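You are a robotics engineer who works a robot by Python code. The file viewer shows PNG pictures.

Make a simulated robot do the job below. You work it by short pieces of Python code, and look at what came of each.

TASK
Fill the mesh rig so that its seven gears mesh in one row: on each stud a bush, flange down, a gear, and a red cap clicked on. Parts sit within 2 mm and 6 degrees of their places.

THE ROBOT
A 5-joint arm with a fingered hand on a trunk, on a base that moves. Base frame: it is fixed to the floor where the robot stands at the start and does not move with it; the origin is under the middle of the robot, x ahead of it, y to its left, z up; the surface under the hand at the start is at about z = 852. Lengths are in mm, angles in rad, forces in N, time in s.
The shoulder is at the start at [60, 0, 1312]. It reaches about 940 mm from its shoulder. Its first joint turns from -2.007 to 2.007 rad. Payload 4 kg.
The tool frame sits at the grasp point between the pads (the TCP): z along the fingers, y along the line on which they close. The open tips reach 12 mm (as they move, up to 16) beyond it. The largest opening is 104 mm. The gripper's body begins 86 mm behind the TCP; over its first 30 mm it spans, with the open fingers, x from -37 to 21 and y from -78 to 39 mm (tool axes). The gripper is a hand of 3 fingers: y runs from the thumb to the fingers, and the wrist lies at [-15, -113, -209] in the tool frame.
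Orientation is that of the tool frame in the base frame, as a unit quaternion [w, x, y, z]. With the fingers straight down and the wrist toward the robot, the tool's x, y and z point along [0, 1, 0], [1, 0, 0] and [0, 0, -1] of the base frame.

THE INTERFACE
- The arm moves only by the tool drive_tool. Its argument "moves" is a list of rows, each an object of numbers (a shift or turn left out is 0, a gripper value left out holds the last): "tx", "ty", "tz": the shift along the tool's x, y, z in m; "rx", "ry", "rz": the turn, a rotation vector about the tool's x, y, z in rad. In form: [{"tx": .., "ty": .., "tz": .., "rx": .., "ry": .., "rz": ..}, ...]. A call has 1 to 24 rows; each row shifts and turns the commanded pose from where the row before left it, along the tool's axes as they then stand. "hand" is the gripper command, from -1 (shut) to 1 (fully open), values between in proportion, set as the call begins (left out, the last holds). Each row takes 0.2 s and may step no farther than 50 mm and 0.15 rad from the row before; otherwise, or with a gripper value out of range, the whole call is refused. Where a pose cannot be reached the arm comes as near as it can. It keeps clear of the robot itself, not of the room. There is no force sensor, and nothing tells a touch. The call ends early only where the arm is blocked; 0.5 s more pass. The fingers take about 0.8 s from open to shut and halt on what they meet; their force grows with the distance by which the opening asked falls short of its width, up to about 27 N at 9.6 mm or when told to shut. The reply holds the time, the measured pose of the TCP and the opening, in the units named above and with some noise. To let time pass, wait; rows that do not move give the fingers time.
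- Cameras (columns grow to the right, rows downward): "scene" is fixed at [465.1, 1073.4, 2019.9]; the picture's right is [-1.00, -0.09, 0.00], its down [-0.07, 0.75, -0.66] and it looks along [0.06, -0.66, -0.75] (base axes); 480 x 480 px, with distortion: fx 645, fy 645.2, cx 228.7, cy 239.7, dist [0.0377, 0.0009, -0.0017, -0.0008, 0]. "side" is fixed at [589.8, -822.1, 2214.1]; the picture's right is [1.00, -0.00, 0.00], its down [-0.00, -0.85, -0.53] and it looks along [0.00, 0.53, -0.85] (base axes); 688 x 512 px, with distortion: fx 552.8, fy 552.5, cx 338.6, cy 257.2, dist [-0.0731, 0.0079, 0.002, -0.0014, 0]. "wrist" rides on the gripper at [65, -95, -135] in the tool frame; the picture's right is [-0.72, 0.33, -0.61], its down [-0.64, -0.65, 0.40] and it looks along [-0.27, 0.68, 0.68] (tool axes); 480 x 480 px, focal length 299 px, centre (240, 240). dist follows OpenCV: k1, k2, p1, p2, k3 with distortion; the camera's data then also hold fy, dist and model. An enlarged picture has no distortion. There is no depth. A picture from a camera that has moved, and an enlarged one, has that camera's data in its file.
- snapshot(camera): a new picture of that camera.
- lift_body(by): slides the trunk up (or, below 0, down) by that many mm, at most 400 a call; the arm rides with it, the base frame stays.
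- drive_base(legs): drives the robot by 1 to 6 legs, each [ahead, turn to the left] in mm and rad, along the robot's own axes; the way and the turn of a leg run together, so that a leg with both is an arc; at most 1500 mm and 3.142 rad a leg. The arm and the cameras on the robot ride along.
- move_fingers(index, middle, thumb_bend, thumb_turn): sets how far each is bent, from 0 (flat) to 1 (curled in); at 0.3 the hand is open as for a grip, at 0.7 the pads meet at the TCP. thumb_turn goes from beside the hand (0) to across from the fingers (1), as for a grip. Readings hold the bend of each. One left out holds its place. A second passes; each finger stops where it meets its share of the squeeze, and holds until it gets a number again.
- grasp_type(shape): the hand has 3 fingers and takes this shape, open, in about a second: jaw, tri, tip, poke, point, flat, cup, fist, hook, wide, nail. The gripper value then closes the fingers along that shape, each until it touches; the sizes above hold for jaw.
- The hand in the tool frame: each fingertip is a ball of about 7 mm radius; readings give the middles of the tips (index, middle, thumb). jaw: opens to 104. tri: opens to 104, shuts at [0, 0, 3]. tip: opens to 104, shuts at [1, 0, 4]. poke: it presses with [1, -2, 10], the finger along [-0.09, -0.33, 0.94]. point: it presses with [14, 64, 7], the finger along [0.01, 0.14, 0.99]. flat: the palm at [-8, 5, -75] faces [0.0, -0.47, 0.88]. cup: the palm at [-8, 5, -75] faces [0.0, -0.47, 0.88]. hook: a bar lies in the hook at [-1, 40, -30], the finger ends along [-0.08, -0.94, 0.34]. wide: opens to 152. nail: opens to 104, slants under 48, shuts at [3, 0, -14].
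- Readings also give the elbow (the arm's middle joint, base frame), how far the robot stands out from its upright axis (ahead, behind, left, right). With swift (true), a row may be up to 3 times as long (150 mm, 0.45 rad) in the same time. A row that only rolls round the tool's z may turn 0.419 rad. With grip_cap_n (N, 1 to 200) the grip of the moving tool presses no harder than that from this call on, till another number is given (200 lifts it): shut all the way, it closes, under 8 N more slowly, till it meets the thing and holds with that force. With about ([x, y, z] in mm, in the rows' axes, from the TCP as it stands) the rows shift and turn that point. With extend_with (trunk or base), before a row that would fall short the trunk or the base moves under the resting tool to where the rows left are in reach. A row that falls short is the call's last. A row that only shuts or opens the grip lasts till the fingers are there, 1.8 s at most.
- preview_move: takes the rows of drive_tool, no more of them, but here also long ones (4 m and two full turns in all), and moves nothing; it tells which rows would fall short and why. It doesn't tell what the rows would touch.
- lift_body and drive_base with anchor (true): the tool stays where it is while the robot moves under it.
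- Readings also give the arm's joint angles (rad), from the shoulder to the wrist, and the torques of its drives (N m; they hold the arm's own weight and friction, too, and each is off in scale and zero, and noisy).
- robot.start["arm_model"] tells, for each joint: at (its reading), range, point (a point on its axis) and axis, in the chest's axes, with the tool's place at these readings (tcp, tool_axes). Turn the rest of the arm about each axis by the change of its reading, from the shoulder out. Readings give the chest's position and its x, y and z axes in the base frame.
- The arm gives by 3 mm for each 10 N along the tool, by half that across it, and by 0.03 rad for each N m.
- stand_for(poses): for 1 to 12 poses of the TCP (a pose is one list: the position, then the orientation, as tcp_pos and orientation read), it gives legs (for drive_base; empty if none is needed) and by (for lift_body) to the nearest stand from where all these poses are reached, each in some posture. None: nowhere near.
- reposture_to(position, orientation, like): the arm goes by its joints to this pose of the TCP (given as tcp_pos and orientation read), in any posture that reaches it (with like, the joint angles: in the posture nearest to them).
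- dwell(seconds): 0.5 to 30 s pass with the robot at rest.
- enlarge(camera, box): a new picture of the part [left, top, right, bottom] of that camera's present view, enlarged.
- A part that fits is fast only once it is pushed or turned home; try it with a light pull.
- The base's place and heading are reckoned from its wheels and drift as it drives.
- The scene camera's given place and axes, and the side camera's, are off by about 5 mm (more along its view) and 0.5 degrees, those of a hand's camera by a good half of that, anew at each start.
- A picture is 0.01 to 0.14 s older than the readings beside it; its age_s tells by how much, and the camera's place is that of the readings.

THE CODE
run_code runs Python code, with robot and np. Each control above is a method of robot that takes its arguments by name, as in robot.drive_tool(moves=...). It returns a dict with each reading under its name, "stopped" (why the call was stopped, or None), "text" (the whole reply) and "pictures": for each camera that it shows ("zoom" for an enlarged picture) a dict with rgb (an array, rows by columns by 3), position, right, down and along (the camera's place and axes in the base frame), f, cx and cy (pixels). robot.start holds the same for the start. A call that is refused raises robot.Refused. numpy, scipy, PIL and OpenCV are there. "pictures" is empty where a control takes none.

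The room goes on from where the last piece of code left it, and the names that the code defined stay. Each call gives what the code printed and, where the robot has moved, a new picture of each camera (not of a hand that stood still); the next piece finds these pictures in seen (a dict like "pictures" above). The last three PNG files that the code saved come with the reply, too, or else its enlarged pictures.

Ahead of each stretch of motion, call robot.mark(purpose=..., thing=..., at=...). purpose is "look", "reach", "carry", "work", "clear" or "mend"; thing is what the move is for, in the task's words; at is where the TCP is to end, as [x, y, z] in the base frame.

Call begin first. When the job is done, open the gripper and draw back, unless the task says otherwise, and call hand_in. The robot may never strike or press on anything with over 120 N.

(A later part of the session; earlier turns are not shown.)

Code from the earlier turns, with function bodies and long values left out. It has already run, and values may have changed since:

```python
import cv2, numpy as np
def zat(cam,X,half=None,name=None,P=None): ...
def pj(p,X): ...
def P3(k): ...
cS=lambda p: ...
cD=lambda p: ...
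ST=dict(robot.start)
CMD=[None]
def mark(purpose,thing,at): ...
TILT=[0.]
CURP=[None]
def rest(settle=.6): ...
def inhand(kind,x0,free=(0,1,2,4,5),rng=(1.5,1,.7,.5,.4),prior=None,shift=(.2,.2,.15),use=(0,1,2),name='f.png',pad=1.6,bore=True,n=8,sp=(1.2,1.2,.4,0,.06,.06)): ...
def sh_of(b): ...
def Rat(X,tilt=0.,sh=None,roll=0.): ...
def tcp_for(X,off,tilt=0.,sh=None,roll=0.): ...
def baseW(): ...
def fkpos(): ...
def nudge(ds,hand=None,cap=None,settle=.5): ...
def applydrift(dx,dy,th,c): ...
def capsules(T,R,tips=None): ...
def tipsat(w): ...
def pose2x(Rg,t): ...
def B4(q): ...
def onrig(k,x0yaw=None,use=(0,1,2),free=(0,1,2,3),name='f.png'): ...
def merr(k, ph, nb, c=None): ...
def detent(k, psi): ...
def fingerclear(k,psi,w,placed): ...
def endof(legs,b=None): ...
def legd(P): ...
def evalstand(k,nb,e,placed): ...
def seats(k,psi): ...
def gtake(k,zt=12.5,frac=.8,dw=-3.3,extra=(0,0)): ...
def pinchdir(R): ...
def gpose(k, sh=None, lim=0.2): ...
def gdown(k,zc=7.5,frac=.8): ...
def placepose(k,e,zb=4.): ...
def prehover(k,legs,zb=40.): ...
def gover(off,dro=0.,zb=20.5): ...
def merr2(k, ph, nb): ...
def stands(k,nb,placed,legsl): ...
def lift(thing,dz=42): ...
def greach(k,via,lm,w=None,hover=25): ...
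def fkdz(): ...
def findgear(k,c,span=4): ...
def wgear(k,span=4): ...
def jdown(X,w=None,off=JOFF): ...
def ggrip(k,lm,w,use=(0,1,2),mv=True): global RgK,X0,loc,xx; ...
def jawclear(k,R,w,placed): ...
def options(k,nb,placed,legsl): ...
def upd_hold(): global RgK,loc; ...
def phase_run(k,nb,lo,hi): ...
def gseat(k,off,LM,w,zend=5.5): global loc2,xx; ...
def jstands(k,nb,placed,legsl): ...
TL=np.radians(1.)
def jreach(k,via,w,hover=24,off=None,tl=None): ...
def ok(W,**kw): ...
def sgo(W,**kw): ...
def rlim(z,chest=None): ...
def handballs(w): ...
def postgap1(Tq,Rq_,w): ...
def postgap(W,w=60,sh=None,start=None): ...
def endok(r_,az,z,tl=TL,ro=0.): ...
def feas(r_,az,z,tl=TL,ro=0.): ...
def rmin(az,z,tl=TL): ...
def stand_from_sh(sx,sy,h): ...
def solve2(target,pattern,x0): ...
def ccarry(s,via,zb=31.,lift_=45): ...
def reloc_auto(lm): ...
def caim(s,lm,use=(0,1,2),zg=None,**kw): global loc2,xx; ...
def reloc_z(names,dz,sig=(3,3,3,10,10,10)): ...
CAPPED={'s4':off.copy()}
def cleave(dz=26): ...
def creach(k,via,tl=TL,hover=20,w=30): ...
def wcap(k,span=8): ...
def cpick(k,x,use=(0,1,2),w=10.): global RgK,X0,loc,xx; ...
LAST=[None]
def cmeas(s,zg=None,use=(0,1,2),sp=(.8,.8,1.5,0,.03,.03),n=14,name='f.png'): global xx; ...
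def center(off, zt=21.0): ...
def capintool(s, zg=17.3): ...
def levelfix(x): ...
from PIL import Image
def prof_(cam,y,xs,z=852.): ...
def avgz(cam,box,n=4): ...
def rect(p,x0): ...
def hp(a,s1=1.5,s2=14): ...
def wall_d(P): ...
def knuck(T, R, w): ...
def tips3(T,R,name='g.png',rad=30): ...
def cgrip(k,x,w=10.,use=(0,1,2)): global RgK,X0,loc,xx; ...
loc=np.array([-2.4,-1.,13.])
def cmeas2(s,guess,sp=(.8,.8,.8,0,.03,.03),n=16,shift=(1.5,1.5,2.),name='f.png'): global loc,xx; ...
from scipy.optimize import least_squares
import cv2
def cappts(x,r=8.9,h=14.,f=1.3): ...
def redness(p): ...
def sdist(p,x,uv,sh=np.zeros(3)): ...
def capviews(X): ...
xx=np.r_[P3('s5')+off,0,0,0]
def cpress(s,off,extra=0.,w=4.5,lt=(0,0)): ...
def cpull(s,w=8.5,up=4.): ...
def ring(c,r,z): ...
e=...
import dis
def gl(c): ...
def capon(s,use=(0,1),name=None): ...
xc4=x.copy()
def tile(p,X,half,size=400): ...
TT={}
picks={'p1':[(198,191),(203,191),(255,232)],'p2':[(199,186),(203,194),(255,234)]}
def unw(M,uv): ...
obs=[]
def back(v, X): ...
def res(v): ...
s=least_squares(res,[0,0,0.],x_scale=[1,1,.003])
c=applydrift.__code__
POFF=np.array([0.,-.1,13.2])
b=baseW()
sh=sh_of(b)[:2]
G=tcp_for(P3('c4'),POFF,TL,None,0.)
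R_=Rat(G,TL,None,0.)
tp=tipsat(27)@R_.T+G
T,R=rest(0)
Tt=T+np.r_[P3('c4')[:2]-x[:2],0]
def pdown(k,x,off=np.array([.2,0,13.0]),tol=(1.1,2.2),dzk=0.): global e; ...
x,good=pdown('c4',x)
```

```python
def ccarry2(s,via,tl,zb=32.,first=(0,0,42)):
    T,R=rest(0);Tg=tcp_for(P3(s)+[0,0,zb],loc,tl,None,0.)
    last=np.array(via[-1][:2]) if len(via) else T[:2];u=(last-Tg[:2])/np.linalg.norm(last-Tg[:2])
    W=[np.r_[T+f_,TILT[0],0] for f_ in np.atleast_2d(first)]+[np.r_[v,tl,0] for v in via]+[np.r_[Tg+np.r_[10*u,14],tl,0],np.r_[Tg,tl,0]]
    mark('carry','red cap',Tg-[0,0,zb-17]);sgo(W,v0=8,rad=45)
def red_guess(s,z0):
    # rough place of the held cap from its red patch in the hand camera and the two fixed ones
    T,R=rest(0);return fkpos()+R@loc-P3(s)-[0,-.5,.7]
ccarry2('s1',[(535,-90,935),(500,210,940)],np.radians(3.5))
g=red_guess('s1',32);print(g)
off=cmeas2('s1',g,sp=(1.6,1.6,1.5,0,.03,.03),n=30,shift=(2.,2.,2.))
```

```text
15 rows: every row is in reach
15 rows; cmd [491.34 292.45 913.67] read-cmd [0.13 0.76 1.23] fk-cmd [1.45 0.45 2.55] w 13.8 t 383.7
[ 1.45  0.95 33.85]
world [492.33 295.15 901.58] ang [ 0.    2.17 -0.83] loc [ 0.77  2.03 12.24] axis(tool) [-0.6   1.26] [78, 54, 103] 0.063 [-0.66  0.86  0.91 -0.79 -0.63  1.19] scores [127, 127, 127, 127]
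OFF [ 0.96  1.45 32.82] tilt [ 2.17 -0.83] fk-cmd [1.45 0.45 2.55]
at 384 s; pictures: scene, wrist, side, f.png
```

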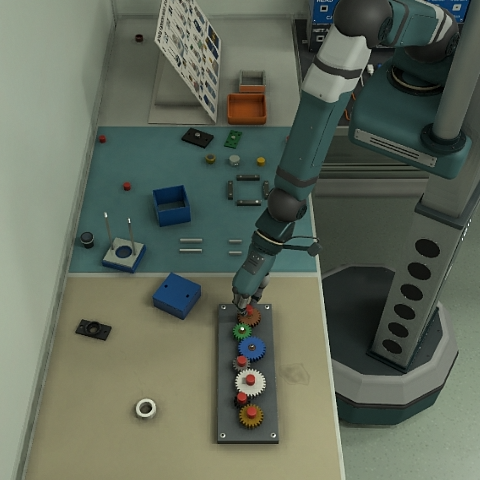

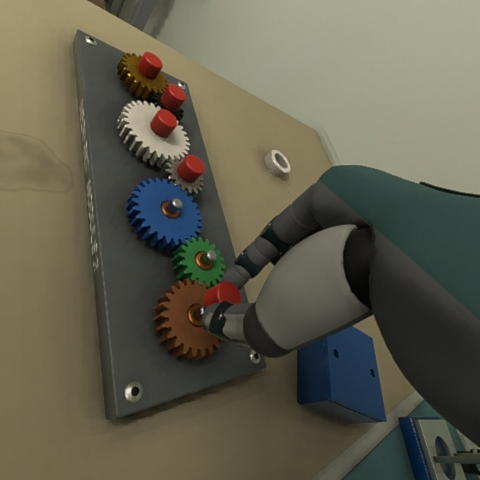

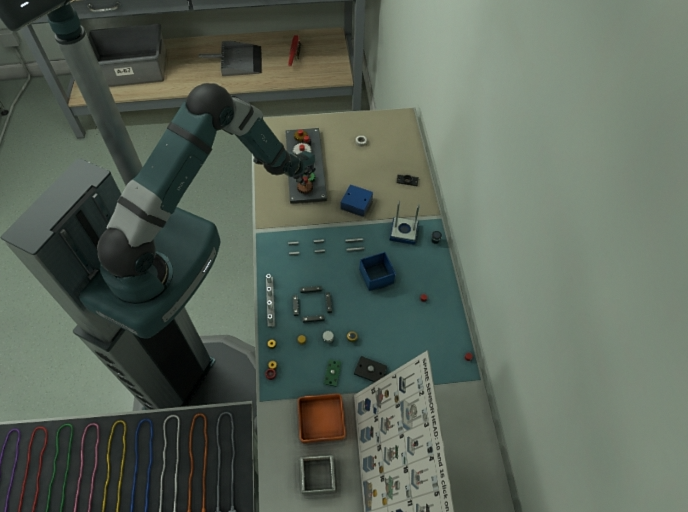

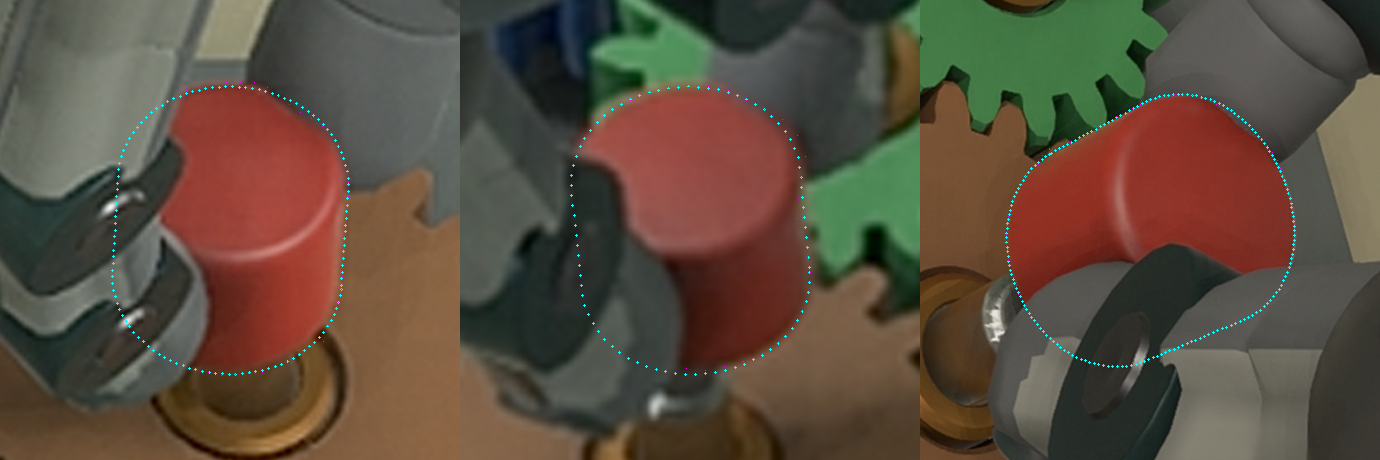

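```python
def cmeas2(s,guess,sp=(.8,.8,.8,0,.03,.03),n=16,shift=None,name='f.png',tilt=(0,0)):
    global xx
    CURP[0]=None;T,R=rest(0)
    xx,_,_,_=inhand('cap',np.r_[P3(s)+guess,0,tilt],sp=sp,n=n,name=name,shift=(.15,.15,3.))
    LAST[0]=(xx.copy(),T.copy());off=xx[:3]-P3(s);print('OFF',off,'tilt',np.degrees(xx[4:]),'fk-cmd',fkpos()-CMD[0][0]);return off
off=cmeas2('s1',np.array([1.7,1.4,33.8]),sp=(.9,.9,1.2,0,.03,.03),n=24)
```

```text
world [493.06 296.17 901.41] ang [ 0.    2.29 -1.16] loc [ 0.78  3.27 12.49] axis(tool) [-0.4   0.96] [78, 49, 108] 0.065 [ 0.05  0.01  0.06 -0.   -0.98  2.07] scores [121, 121, 121, 121]
OFF [ 1.69  2.47 32.64] tilt [ 2.29 -1.16] fk-cmd [1.45 0.45 2.55]
at 384 s; pictures: f.png
```

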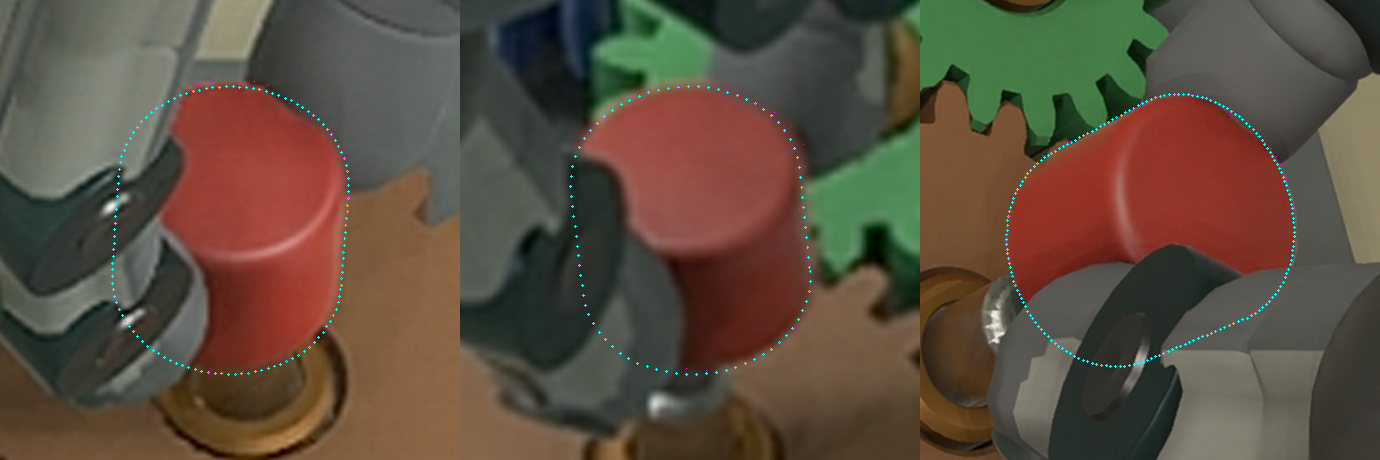

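```python
def center2(off,zt=20.5,dt=0.,x0=.1):
    T,R=rest(0);e=fkpos()-CMD[0][0];l=-(off[:2]-[x0,0]-.4*np.clip(e[:2]-[0,-.6],-2,2));z=off[2]-.6*np.clip(e[2]-.6,-2,2)
    l=l-12.8*dt*R[:2,1]
    a=max(z-27.7,.6);b_=z-a-zt
    nudge([np.r_[.65*l,-.45*a,.6*dt,0],np.r_[.35*l,-.55*a,.4*dt,0]]+[[0,0,-f_*b_,0,0] for f_ in (.17,.25,.31,.27)])
center2(off,dt=np.radians(-2))
off=cmeas2('s1',np.array([0,0,21.5]),sp=(.7,.7,1.5,0,.03,.03),n=20);print(ST['fingertips'])
```

```text
6 rows; cmd [490.59 290.76 902.69] fk-cmd [ 0.5  -0.33 -0.51] w 13.8 torq [-0.79, -19.57, -3.8, -0.86] t 385.1
world [491.26 293.57 889.68] ang [0.   0.55 0.16] loc [ 1.1   2.33 13.08] axis(tool) [-0.45  1.15] [79, 51, 112] 0.068 [ 0.03  0.01  0.04 -0.   -0.1   1.37] scores [106, 106, 106, 106]
OFF [-0.12 -0.13 20.92] tilt [0.55 0.16] fk-cmd [ 0.5  -0.33 -0.51]
[[0.1, 13.4, 4.1], [-9.3, -2.1, -59.3], [0.1, -13.6, 2.6]]
at 385 s; pictures: scene, wrist, side, f.png
```

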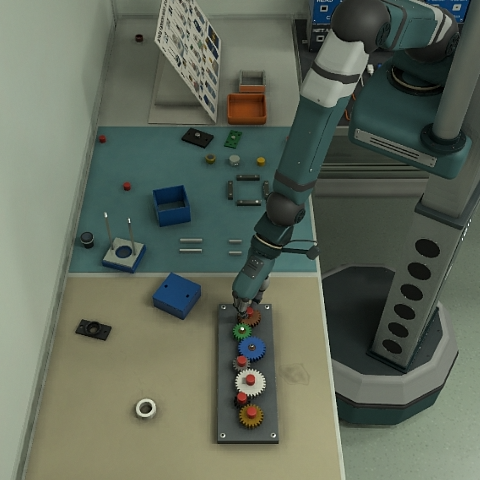

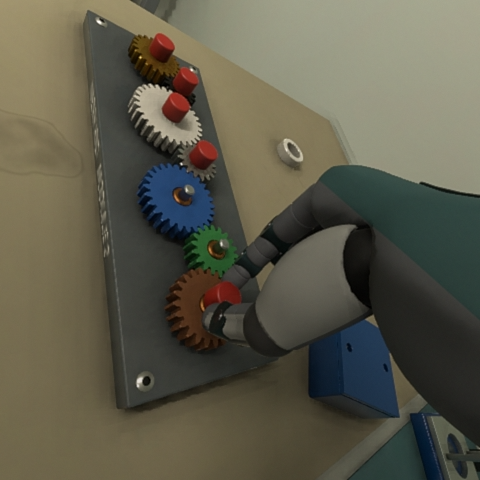

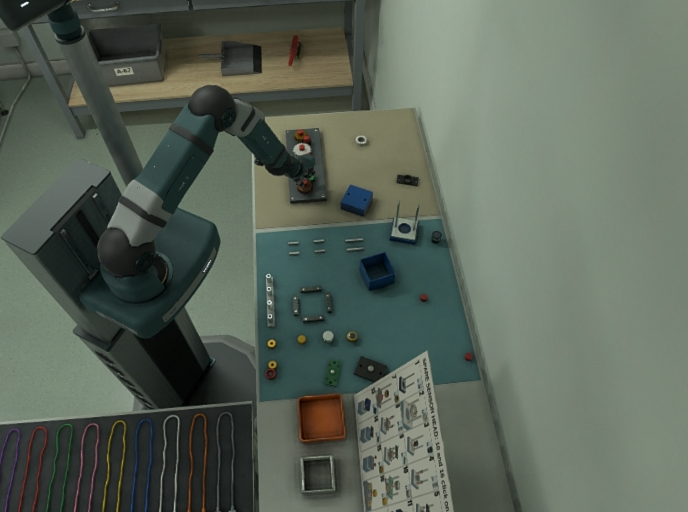

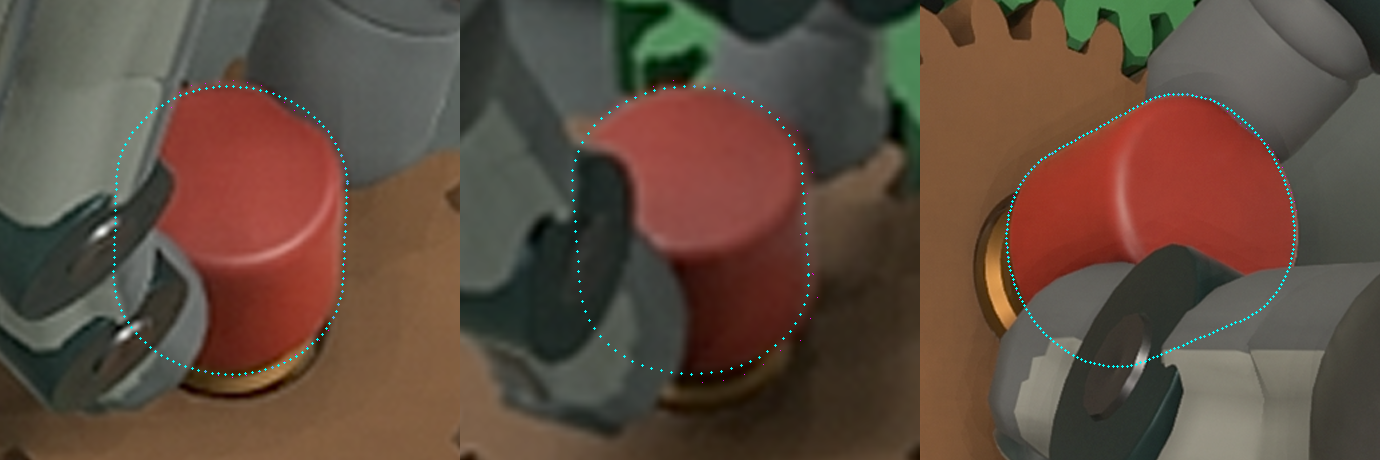

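```python
o=cpress('s1',off,w=4.);print(ST['joint torques'])
```

```text
5 rows; cmd [490.59 290.76 891.53] fk-cmd [-0.99  0.41  3.54] w 12.2 torq [0.02, -14.65, -0.32, 0.16] t 386.6
world [491.08 293.86 885.  ] ang [0.   0.74 0.39] loc [1.42 2.62 6.6 ] axis(tool) [-0.75  1.13] [73, 50, 111] 0.063 [ 0.04 -0.01  0.03 -0.01 -2.58  3.27] scores [113, 113, 113, 113]
OFF [-0.3   0.16 16.23] tilt [0.74 0.39] fk-cmd [-0.99  0.41  3.54]
[[0.0, 12.8, 4.8], [-8.1, -0.7, -58.6], [0.0, -13.4, 3.0]]
[0.02, -14.65, 1.39, -0.32, 0.14, 0.16, -0.33]
at 387 s; pictures: scene, wrist, side, a.png
```

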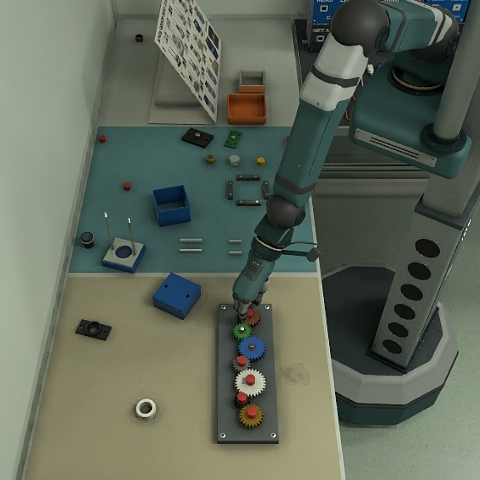

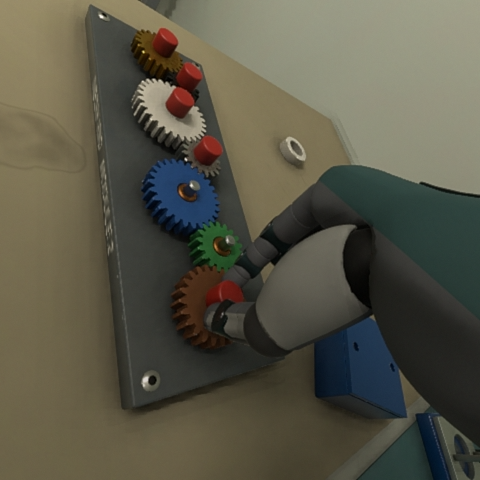

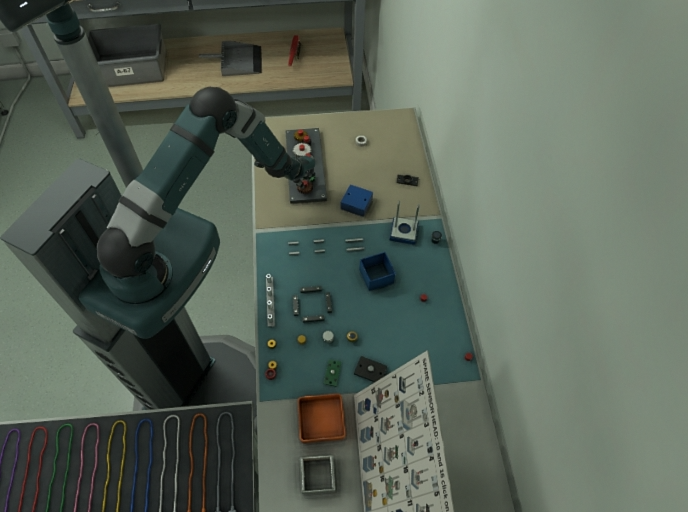

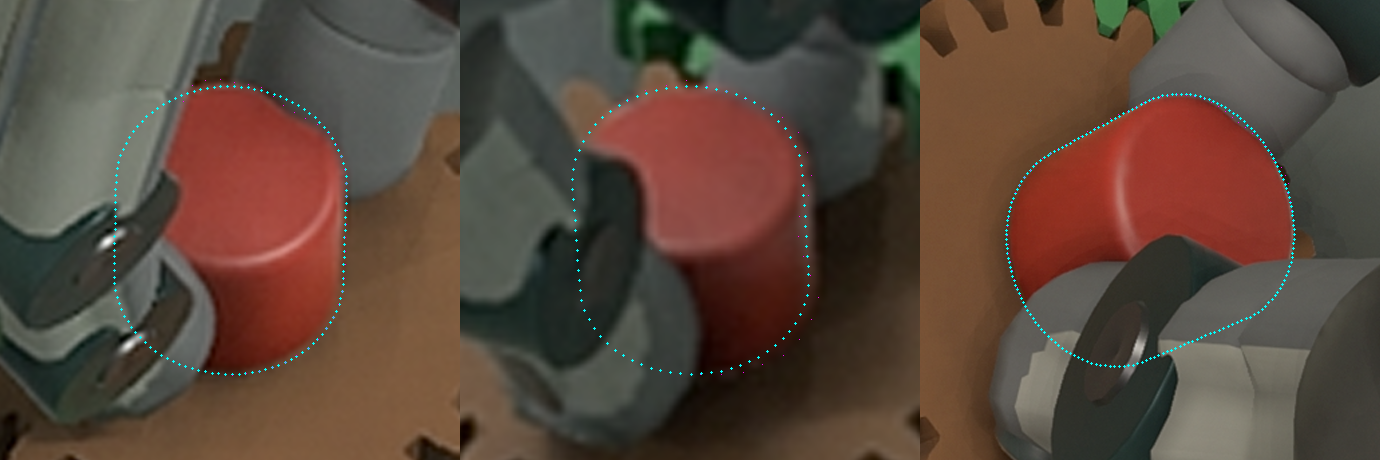

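```python
o=cpull('s1',w=10.,up=6.)
```

```text
4 rows; cmd [490.59 290.76 900.26] fk-cmd [-0.05  0.7  -1.32] w 13.3 torq [-0.7, -21.78, -4.55, -1.11] t 387.8
hand rose 3.8822576299495495 [[1.1, 12.9, 3.5], [-8.1, -0.7, -58.6], [0.6, -13.6, 3.2]]
world [491.13 293.87 884.96] ang [ 0.    0.59 -0.23] loc [ 1.39  2.43 15.37] axis(tool) [-0.16  0.89] [79, 40, 86] 0.033 [ 0.03  0.    0.03 -0.    1.03  1.52] scores [107, 107, 107, 107]
OFF [-0.25  0.17 16.2 ] tilt [ 0.59 -0.23] fk-cmd [-0.05  0.7  -1.32]
at 388 s; pictures: scene, wrist, side, f.png
```

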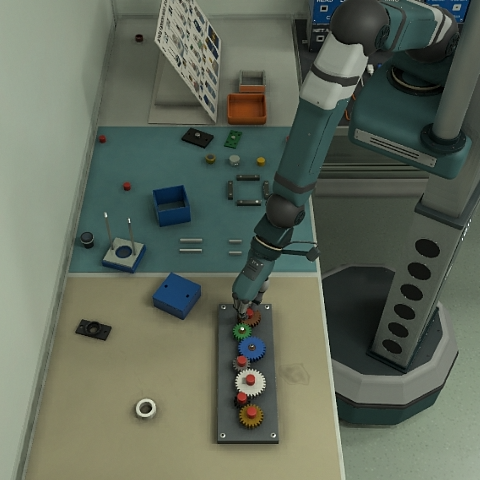

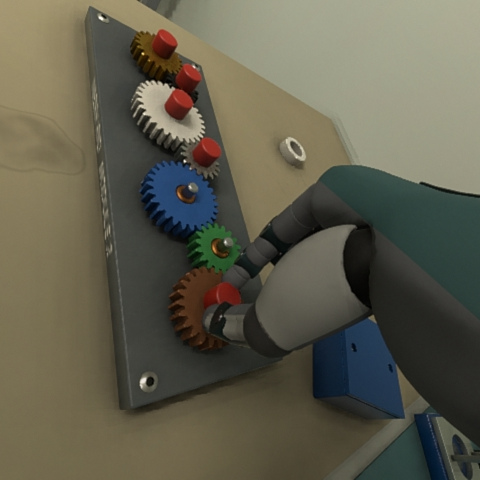

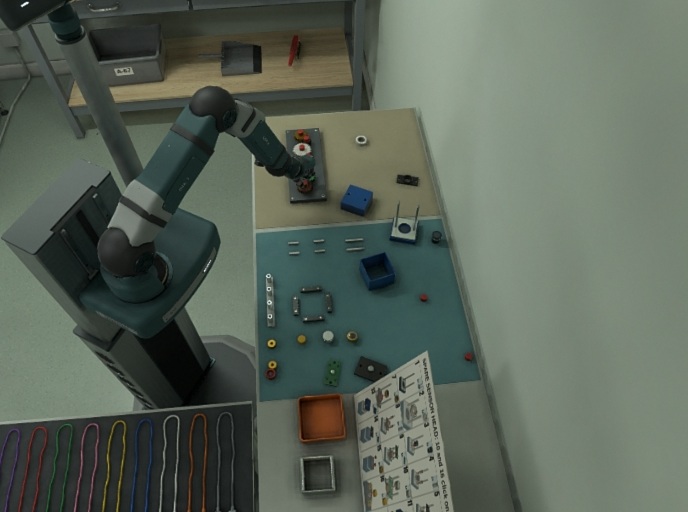

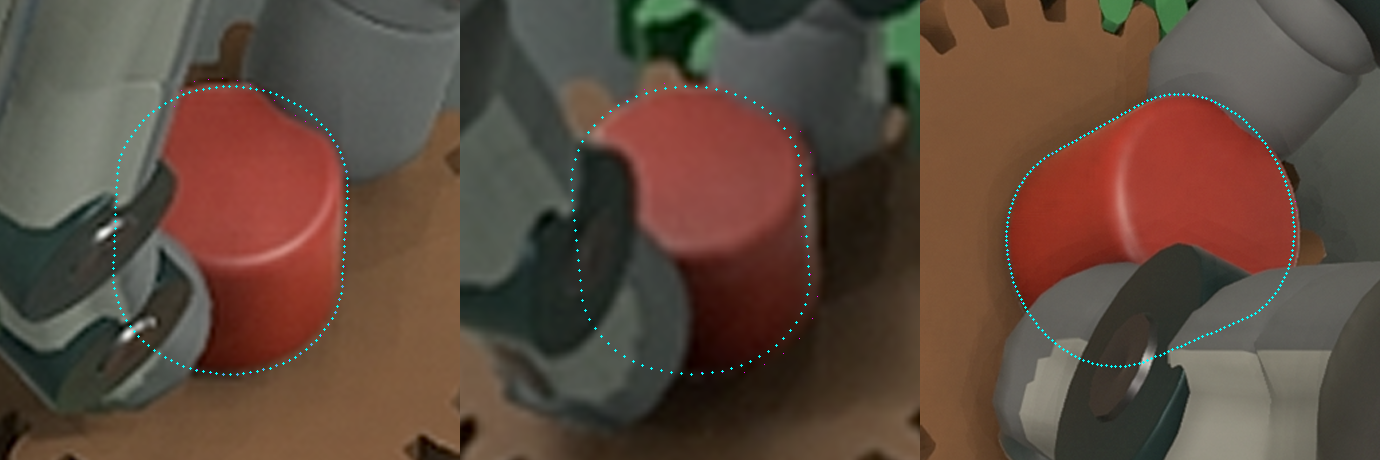

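```python
CAPPED['s1']=o
via=[(560,170,945),(740,-45,945)]
H=tcp_for(P3('c2'),POFF,TL,None,0.)+[0,0,20]
print(postgap([np.r_[v,TL,0] for v in via]+[np.r_[H,TL,0]],28))
assert min(postgap([np.r_[v,TL,0] for v in via]+[np.r_[H,TL,0]],28))>40
cleave()
creach('c2',via,tl=TL,hover=20,w=28)
x=wcap('c2',8);T,R=rest(0);print(R.T@(x[:3]-T),fkpos()-T,ST['fingertips'])
Tt=T+np.r_[P3('c2')[:2]-x[:2],0];tips3(Tt,R)
```

```text
[161, 84, 152]
grip w 27.7 [0.59, 0.94, 0.6, 1.0] [[-0.9, 20.9, 4.2], [-8.3, -3.2, -48.6], [-0.2, -22.4, 3.0]] t 389.1 None
2 rows: every row is in reach
2 rows; cmd [490.59 290.76 926.26] read-cmd [0.85 0.85 0.24] fk-cmd [ 0.33  0.38 -0.25] w 27.8 t 390.0
15 rows: every row is in reach
15 rows; cmd [832.19 -92.31 885.7 ] read-cmd [-0.58 -0.94 -0.7 ] fk-cmd [-1.81 -0.73 -1.03] w 27.8 t 393.4
wrist sees c2 [0.69 0.63 0.  ] blob [0.35 1.63]
[ 0.53  0.32 33.21] [-1.81 -0.73 -1.03] [[-0.9, 20.9, 4.2], [-8.3, -3.5, -47.0], [-0.2, -22.4, 3.0]]
at 393 s; pictures: scene, wrist, side, a.png, g.png
```

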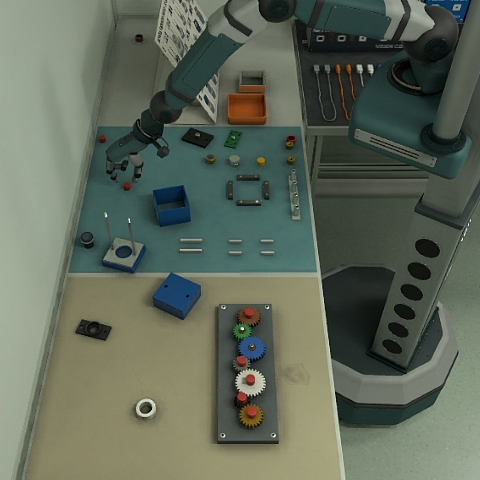

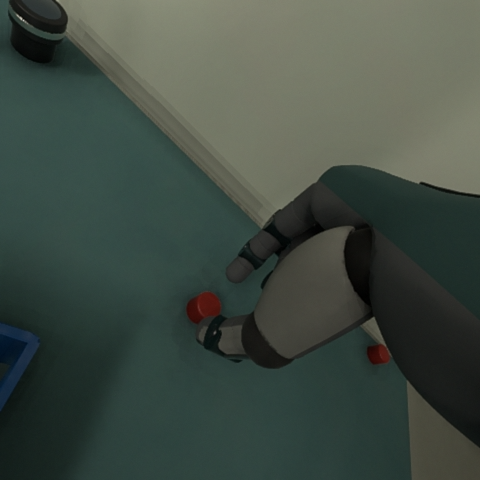

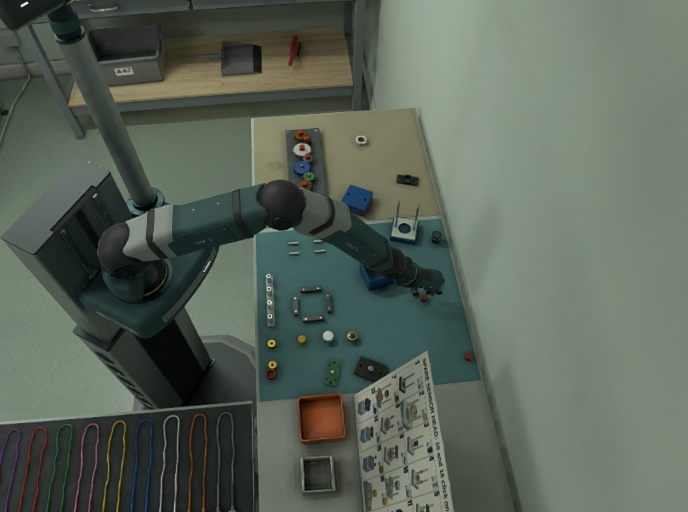

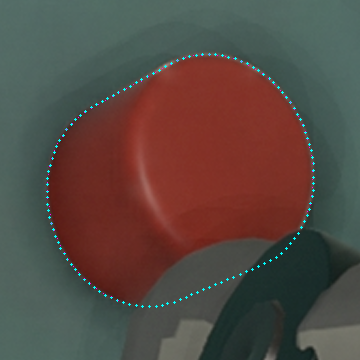

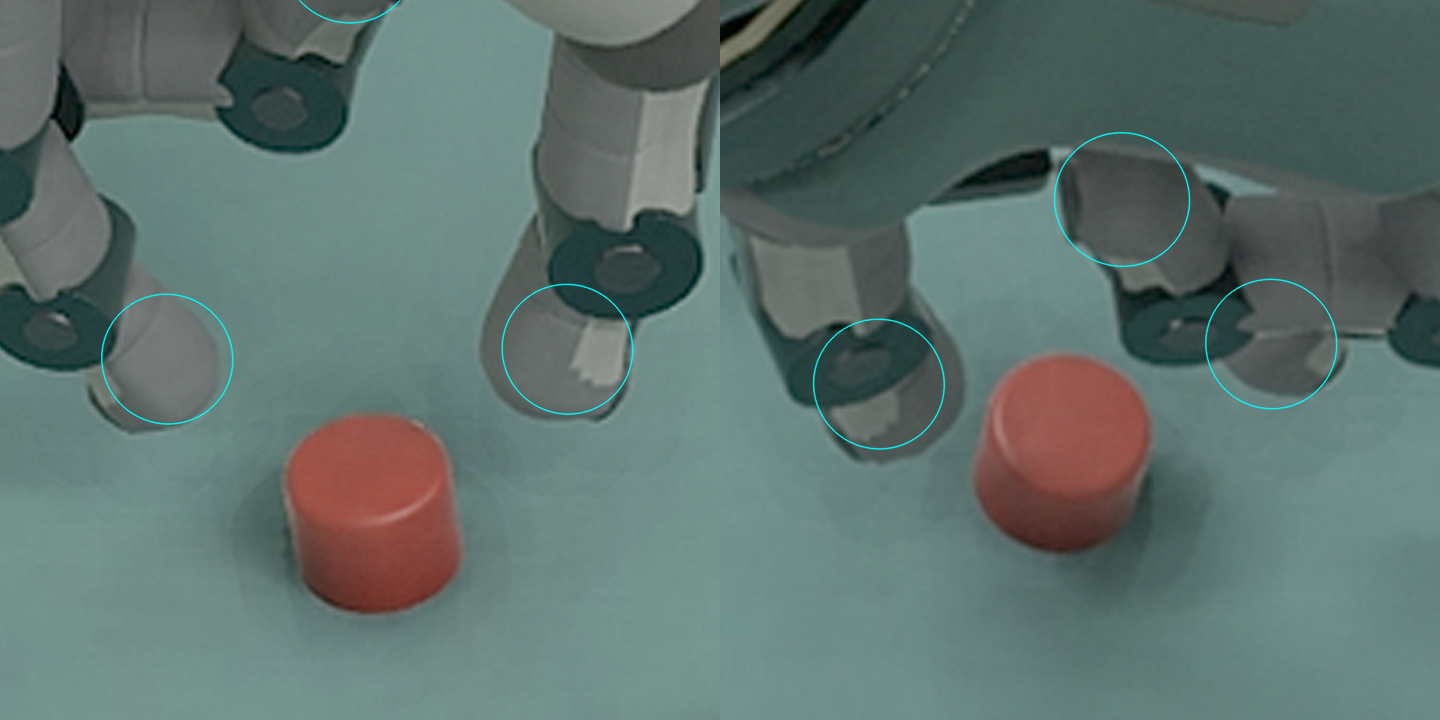

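```python
Xk=Tt+R@[0,25,-30];Xk2=Tt+R@[0,25,-30]
ps=[cS(zat('scene',Xk)),cD(zat('side',Xk))];ims=[];Ms=[]
for p in ps:
    a,M=tile(p,Xk,55,700);Ms.append(M)
    for xx_,col in ((10,(255,255,0)),(-20,(0,255,255))):
        if (p is ps[0])!=(xx_>0): continue
        for yy in (30,35,40,45,50):
            for zz in (-80,-70,-60,-50,-40,-30,-20,-10,0):
                q=pj(p,Tt+R@[xx_,yy,zz])[0]*M[0,0]+M[:,2];cv2.circle(a,(int(q[0]),int(q[1])),3 if (yy==40 or zz==-40) else 1,col,-1)
    ims.append(a)
Image.fromarray(np.hstack(ims)).save('a.png')
```

```text
at 393 s; pictures: a.png
```

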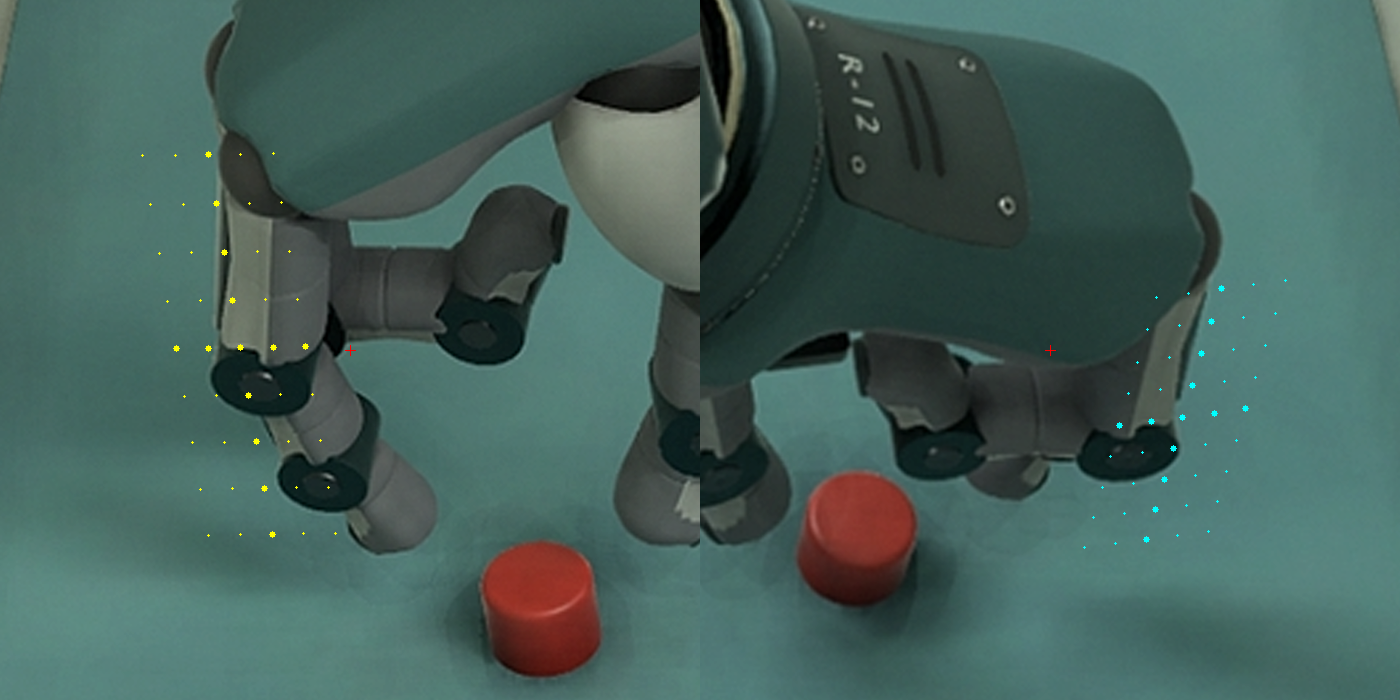

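```python
x,good=pdown('c2',x,dzk=.3)
if good: cgrip('c2',x,w=10.)
```

```text
move [ -0.46   0.34 -19.9 ]
5 rows; cmd [831.73 -91.97 865.8 ] fk-cmd [-0.22 -1.02  0.93] w 27.8 torq [-1.24, -22.0, -4.98, -0.79] t 394.8
wrist sees c2 [-1.78  0.73  0.  ] blob [-1.94  1.47]
cap in tool [ 0.57 -1.35 13.28] fk-cmd [-0.22 -1.02  0.93]
grip w 13.8 [0.65, 0.96, 0.65, 1.0] [[-0.2, 12.7, 3.7], [-7.9, -2.7, -51.4], [-0.2, -13.8, 2.1]] t 396.1 None
world [832.2  -92.12 852.38] ang [0.   1.71 5.19] loc [ 0.76 -1.46 13.4 ] axis(tool) [-2.38  5.9 ] [61, 53, 91] 0.055 [ 0.06  0.01 -0.05 -0.07  0.48 -0.03] scores [132, 131, 131, 131]
moved by [-0.13  0.17 -0.13] tilt [1.71 5.19]
at 396 s; pictures: scene, wrist, side, a.png, f.png
```

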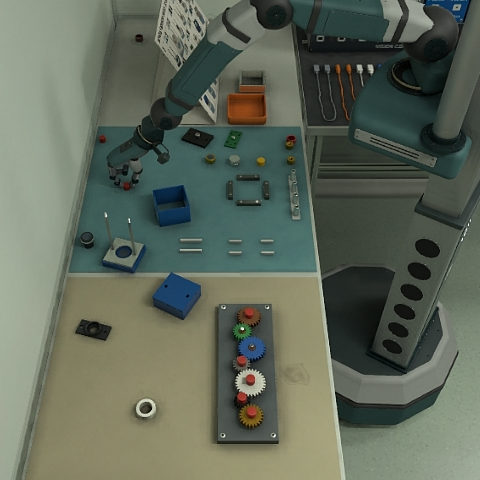

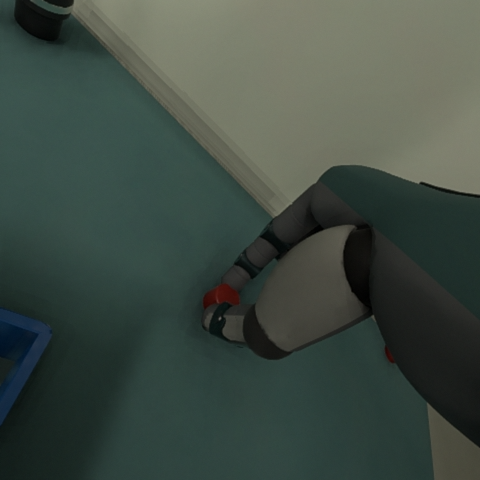

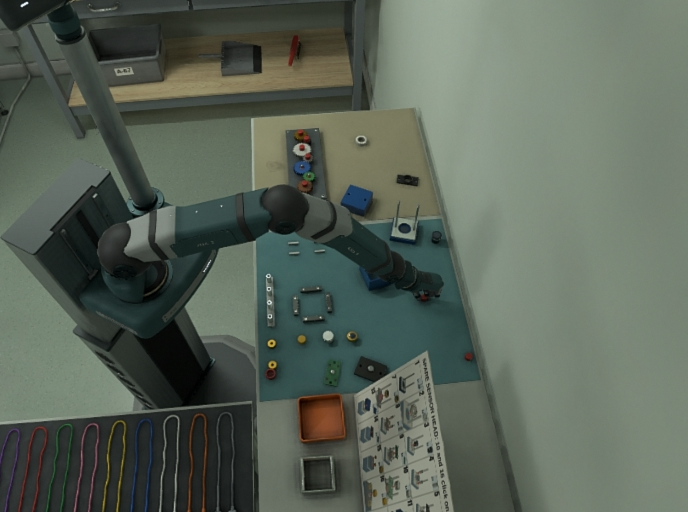

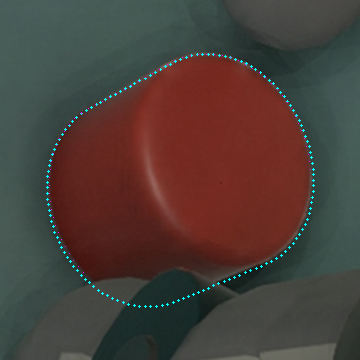

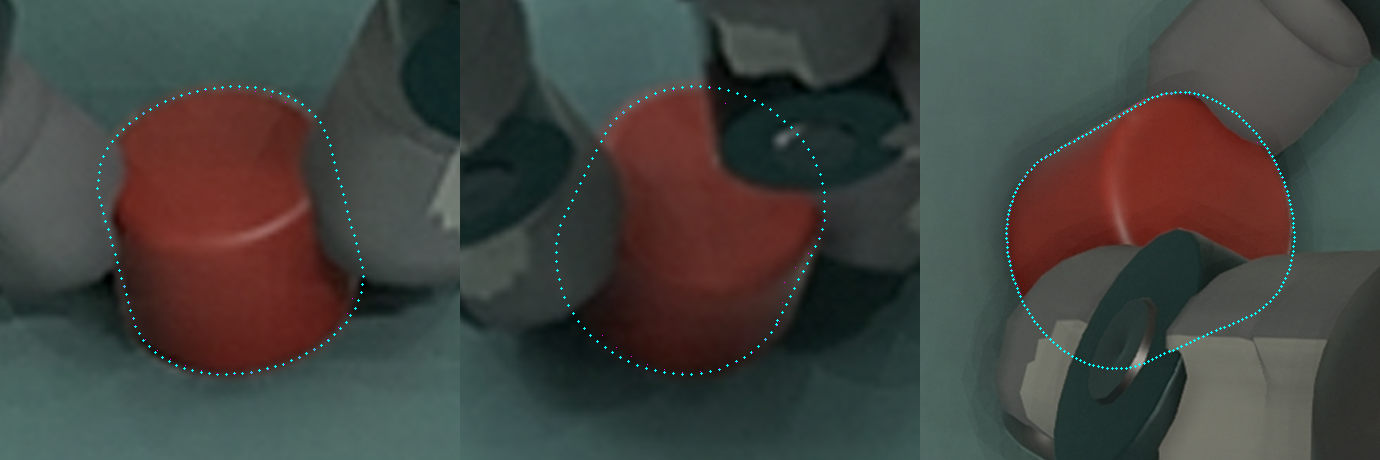

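```python
loc=np.array([.6,-.6,13.2]);via=[(765,-40,948),(570,215,945)]
print(postgap([np.r_[CMD[0][0]+[0,0,55],TL,0]]+[np.r_[v,TL,0] for v in via],16))
ccarry2('s2',via,TL,first=(0,0,55))
g=red_guess('s2',32);print(g)
off=cmeas2('s2',g+[.8,1.5,0],sp=(1.8,1.8,1.5,0,.03,.03),n=36)
```

```text
[159, 144, 60]
17 rows: every row is in reach
17 rows; cmd [503.82 333.08 913.97] read-cmd [0.42 0.55 1.23] fk-cmd [ 0.26 -0.97  0.93] w 12.8 t 399.9
[ 0.26 -0.47 32.23]
world [503.57 335.17 899.88] ang [ 0.   -0.14 -0.76] loc [ 1.39  1.34 14.12] axis(tool) [0.71 0.68] [70, 47, 100] 0.06 [-0.02 -0.01 -0.04 -0.01  0.33  2.06] scores [135, 135, 134, 134]
OFF [ 0.46  2.06 31.11] tilt [-0.14 -0.76] fk-cmd [ 0.26 -0.97  0.93]
at 400 s; pictures: scene, wrist, side, f.png
```

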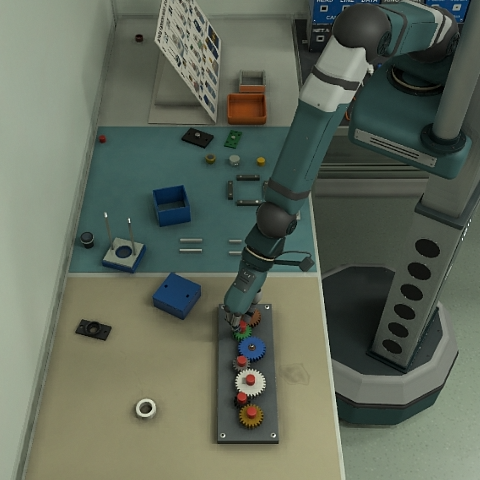

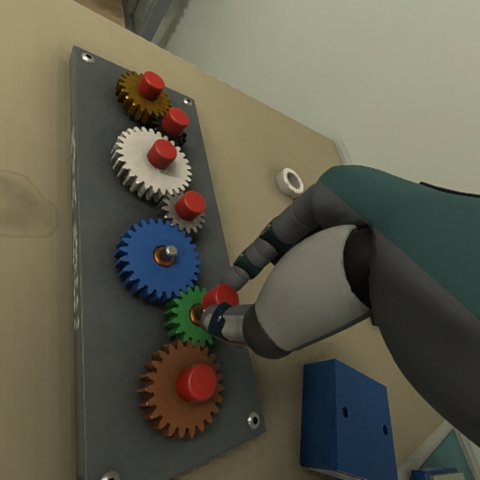

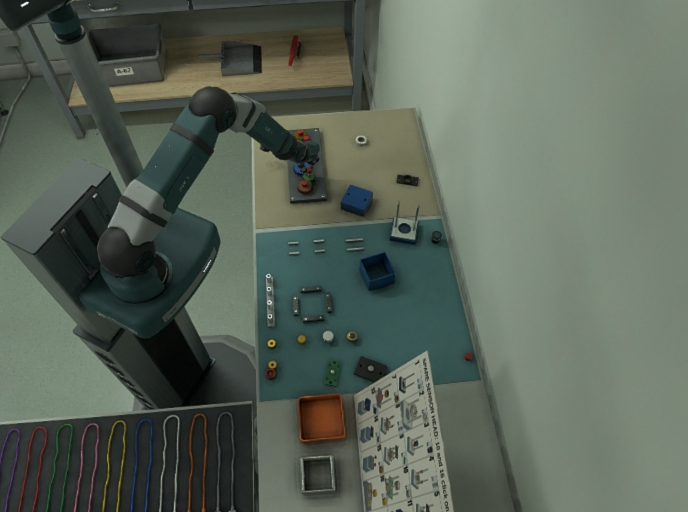

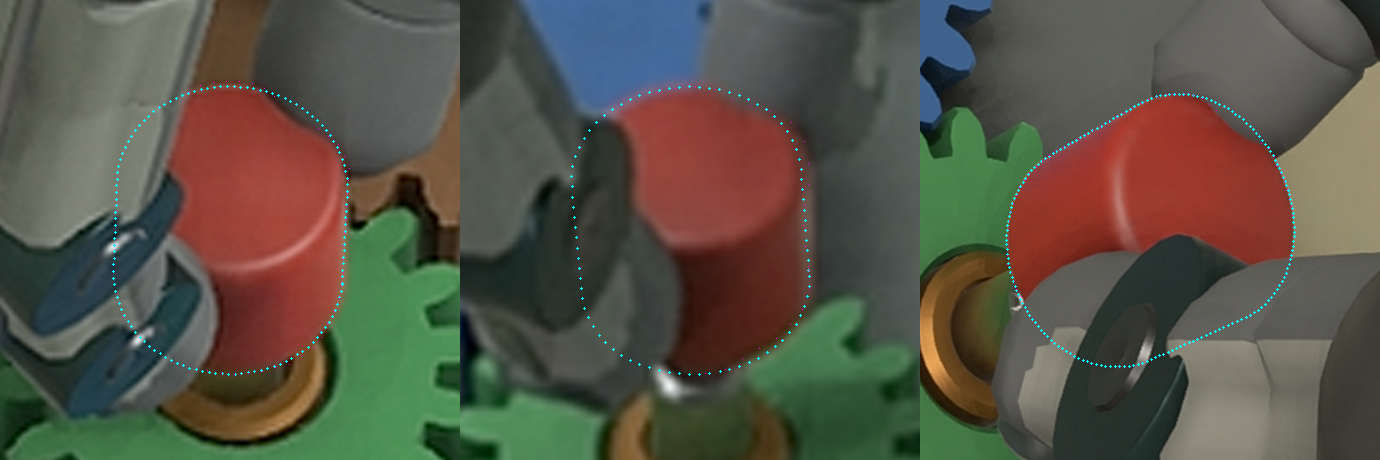

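```python
center2(off,x0=0.)
off=cmeas2('s2',np.array([0,0,21.2]),sp=(.7,.7,1.5,0,.03,.03),n=20);print(ST['fingertips'])
```

```text
6 rows; cmd [503.46 330.87 903.55] fk-cmd [ 0.93 -0.51 -0.19] w 12.8 torq [-0.48, -21.35, -4.75, -0.98] t 401.5
world [503.35 333.36 888.18] ang [ 0.   -1.66  0.64] loc [ 1.5   1.72 15.41] axis(tool) [0.42 2.73] [77, 37, 89] 0.091 [-0.07  0.01 -0.06  0.    0.74  2.35] scores [107, 107, 107, 107]
OFF [ 0.24  0.25 19.42] tilt [-1.66  0.64] fk-cmd [ 0.93 -0.51 -0.19]
[[-0.2, 12.7, 3.7], [-8.6, -1.9, -59.0], [-0.2, -13.9, 4.0]]
at 402 s; pictures: scene, wrist, side, f.png
```

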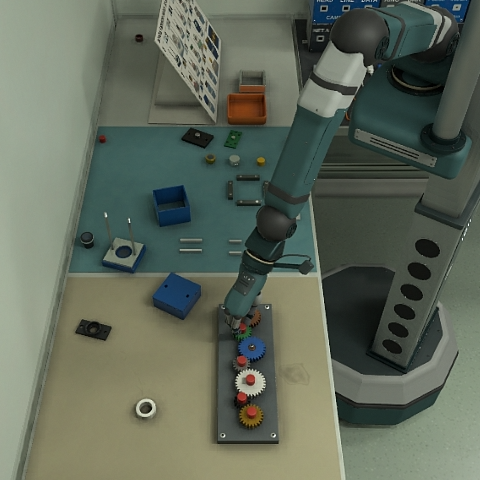

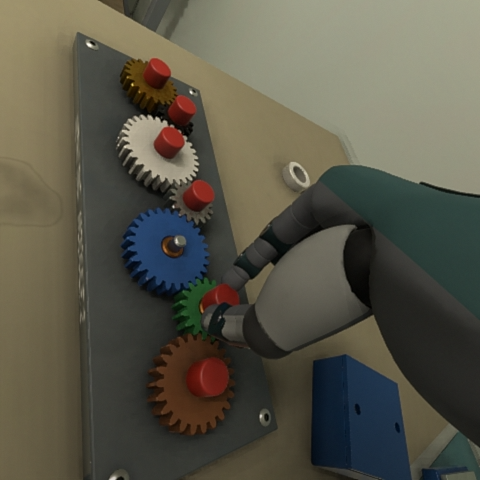

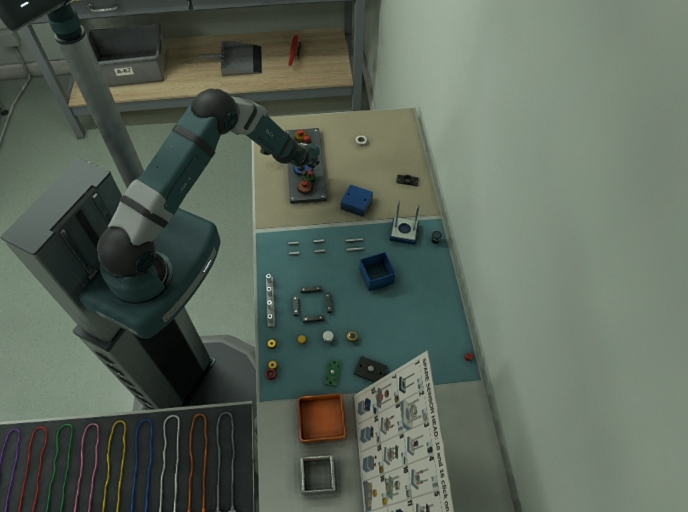

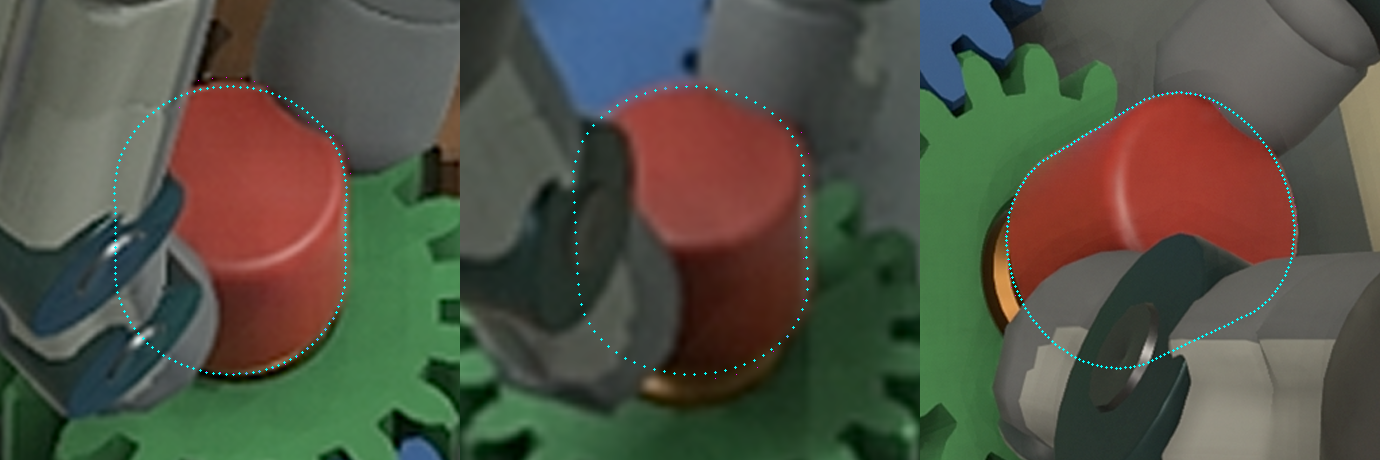

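```python
o=cpress('s2',off,w=4.,extra=.3);print(ST['joint torques'])
```

```text
5 rows; cmd [503.46 330.87 893.74] fk-cmd [3.18 0.01 6.06] w 11.7 torq [-1.17, -16.95, -3.03, -0.55] t 402.8
world [503.34 333.07 885.96] ang [ 0.   -1.41 -1.22] loc [1.35 1.6  7.81] axis(tool) [1.8  1.46] [61, 46, 91] 0.065 [-0.09 -0.   -0.08 -0.01 -2.67  4.31] scores [126, 126, 126, 126]
OFF [ 0.22 -0.04 17.2 ] tilt [-1.41 -1.22] fk-cmd [3.18 0.01 6.06]
[[1.6, 11.8, 4.2], [-8.6, -2.5, -57.5], [-0.2, -13.9, 4.0]]
[-1.17, -16.95, 1.49, -3.03, 0.05, -0.55, -0.27]
at 403 s; pictures: scene, wrist, side, a.png
```

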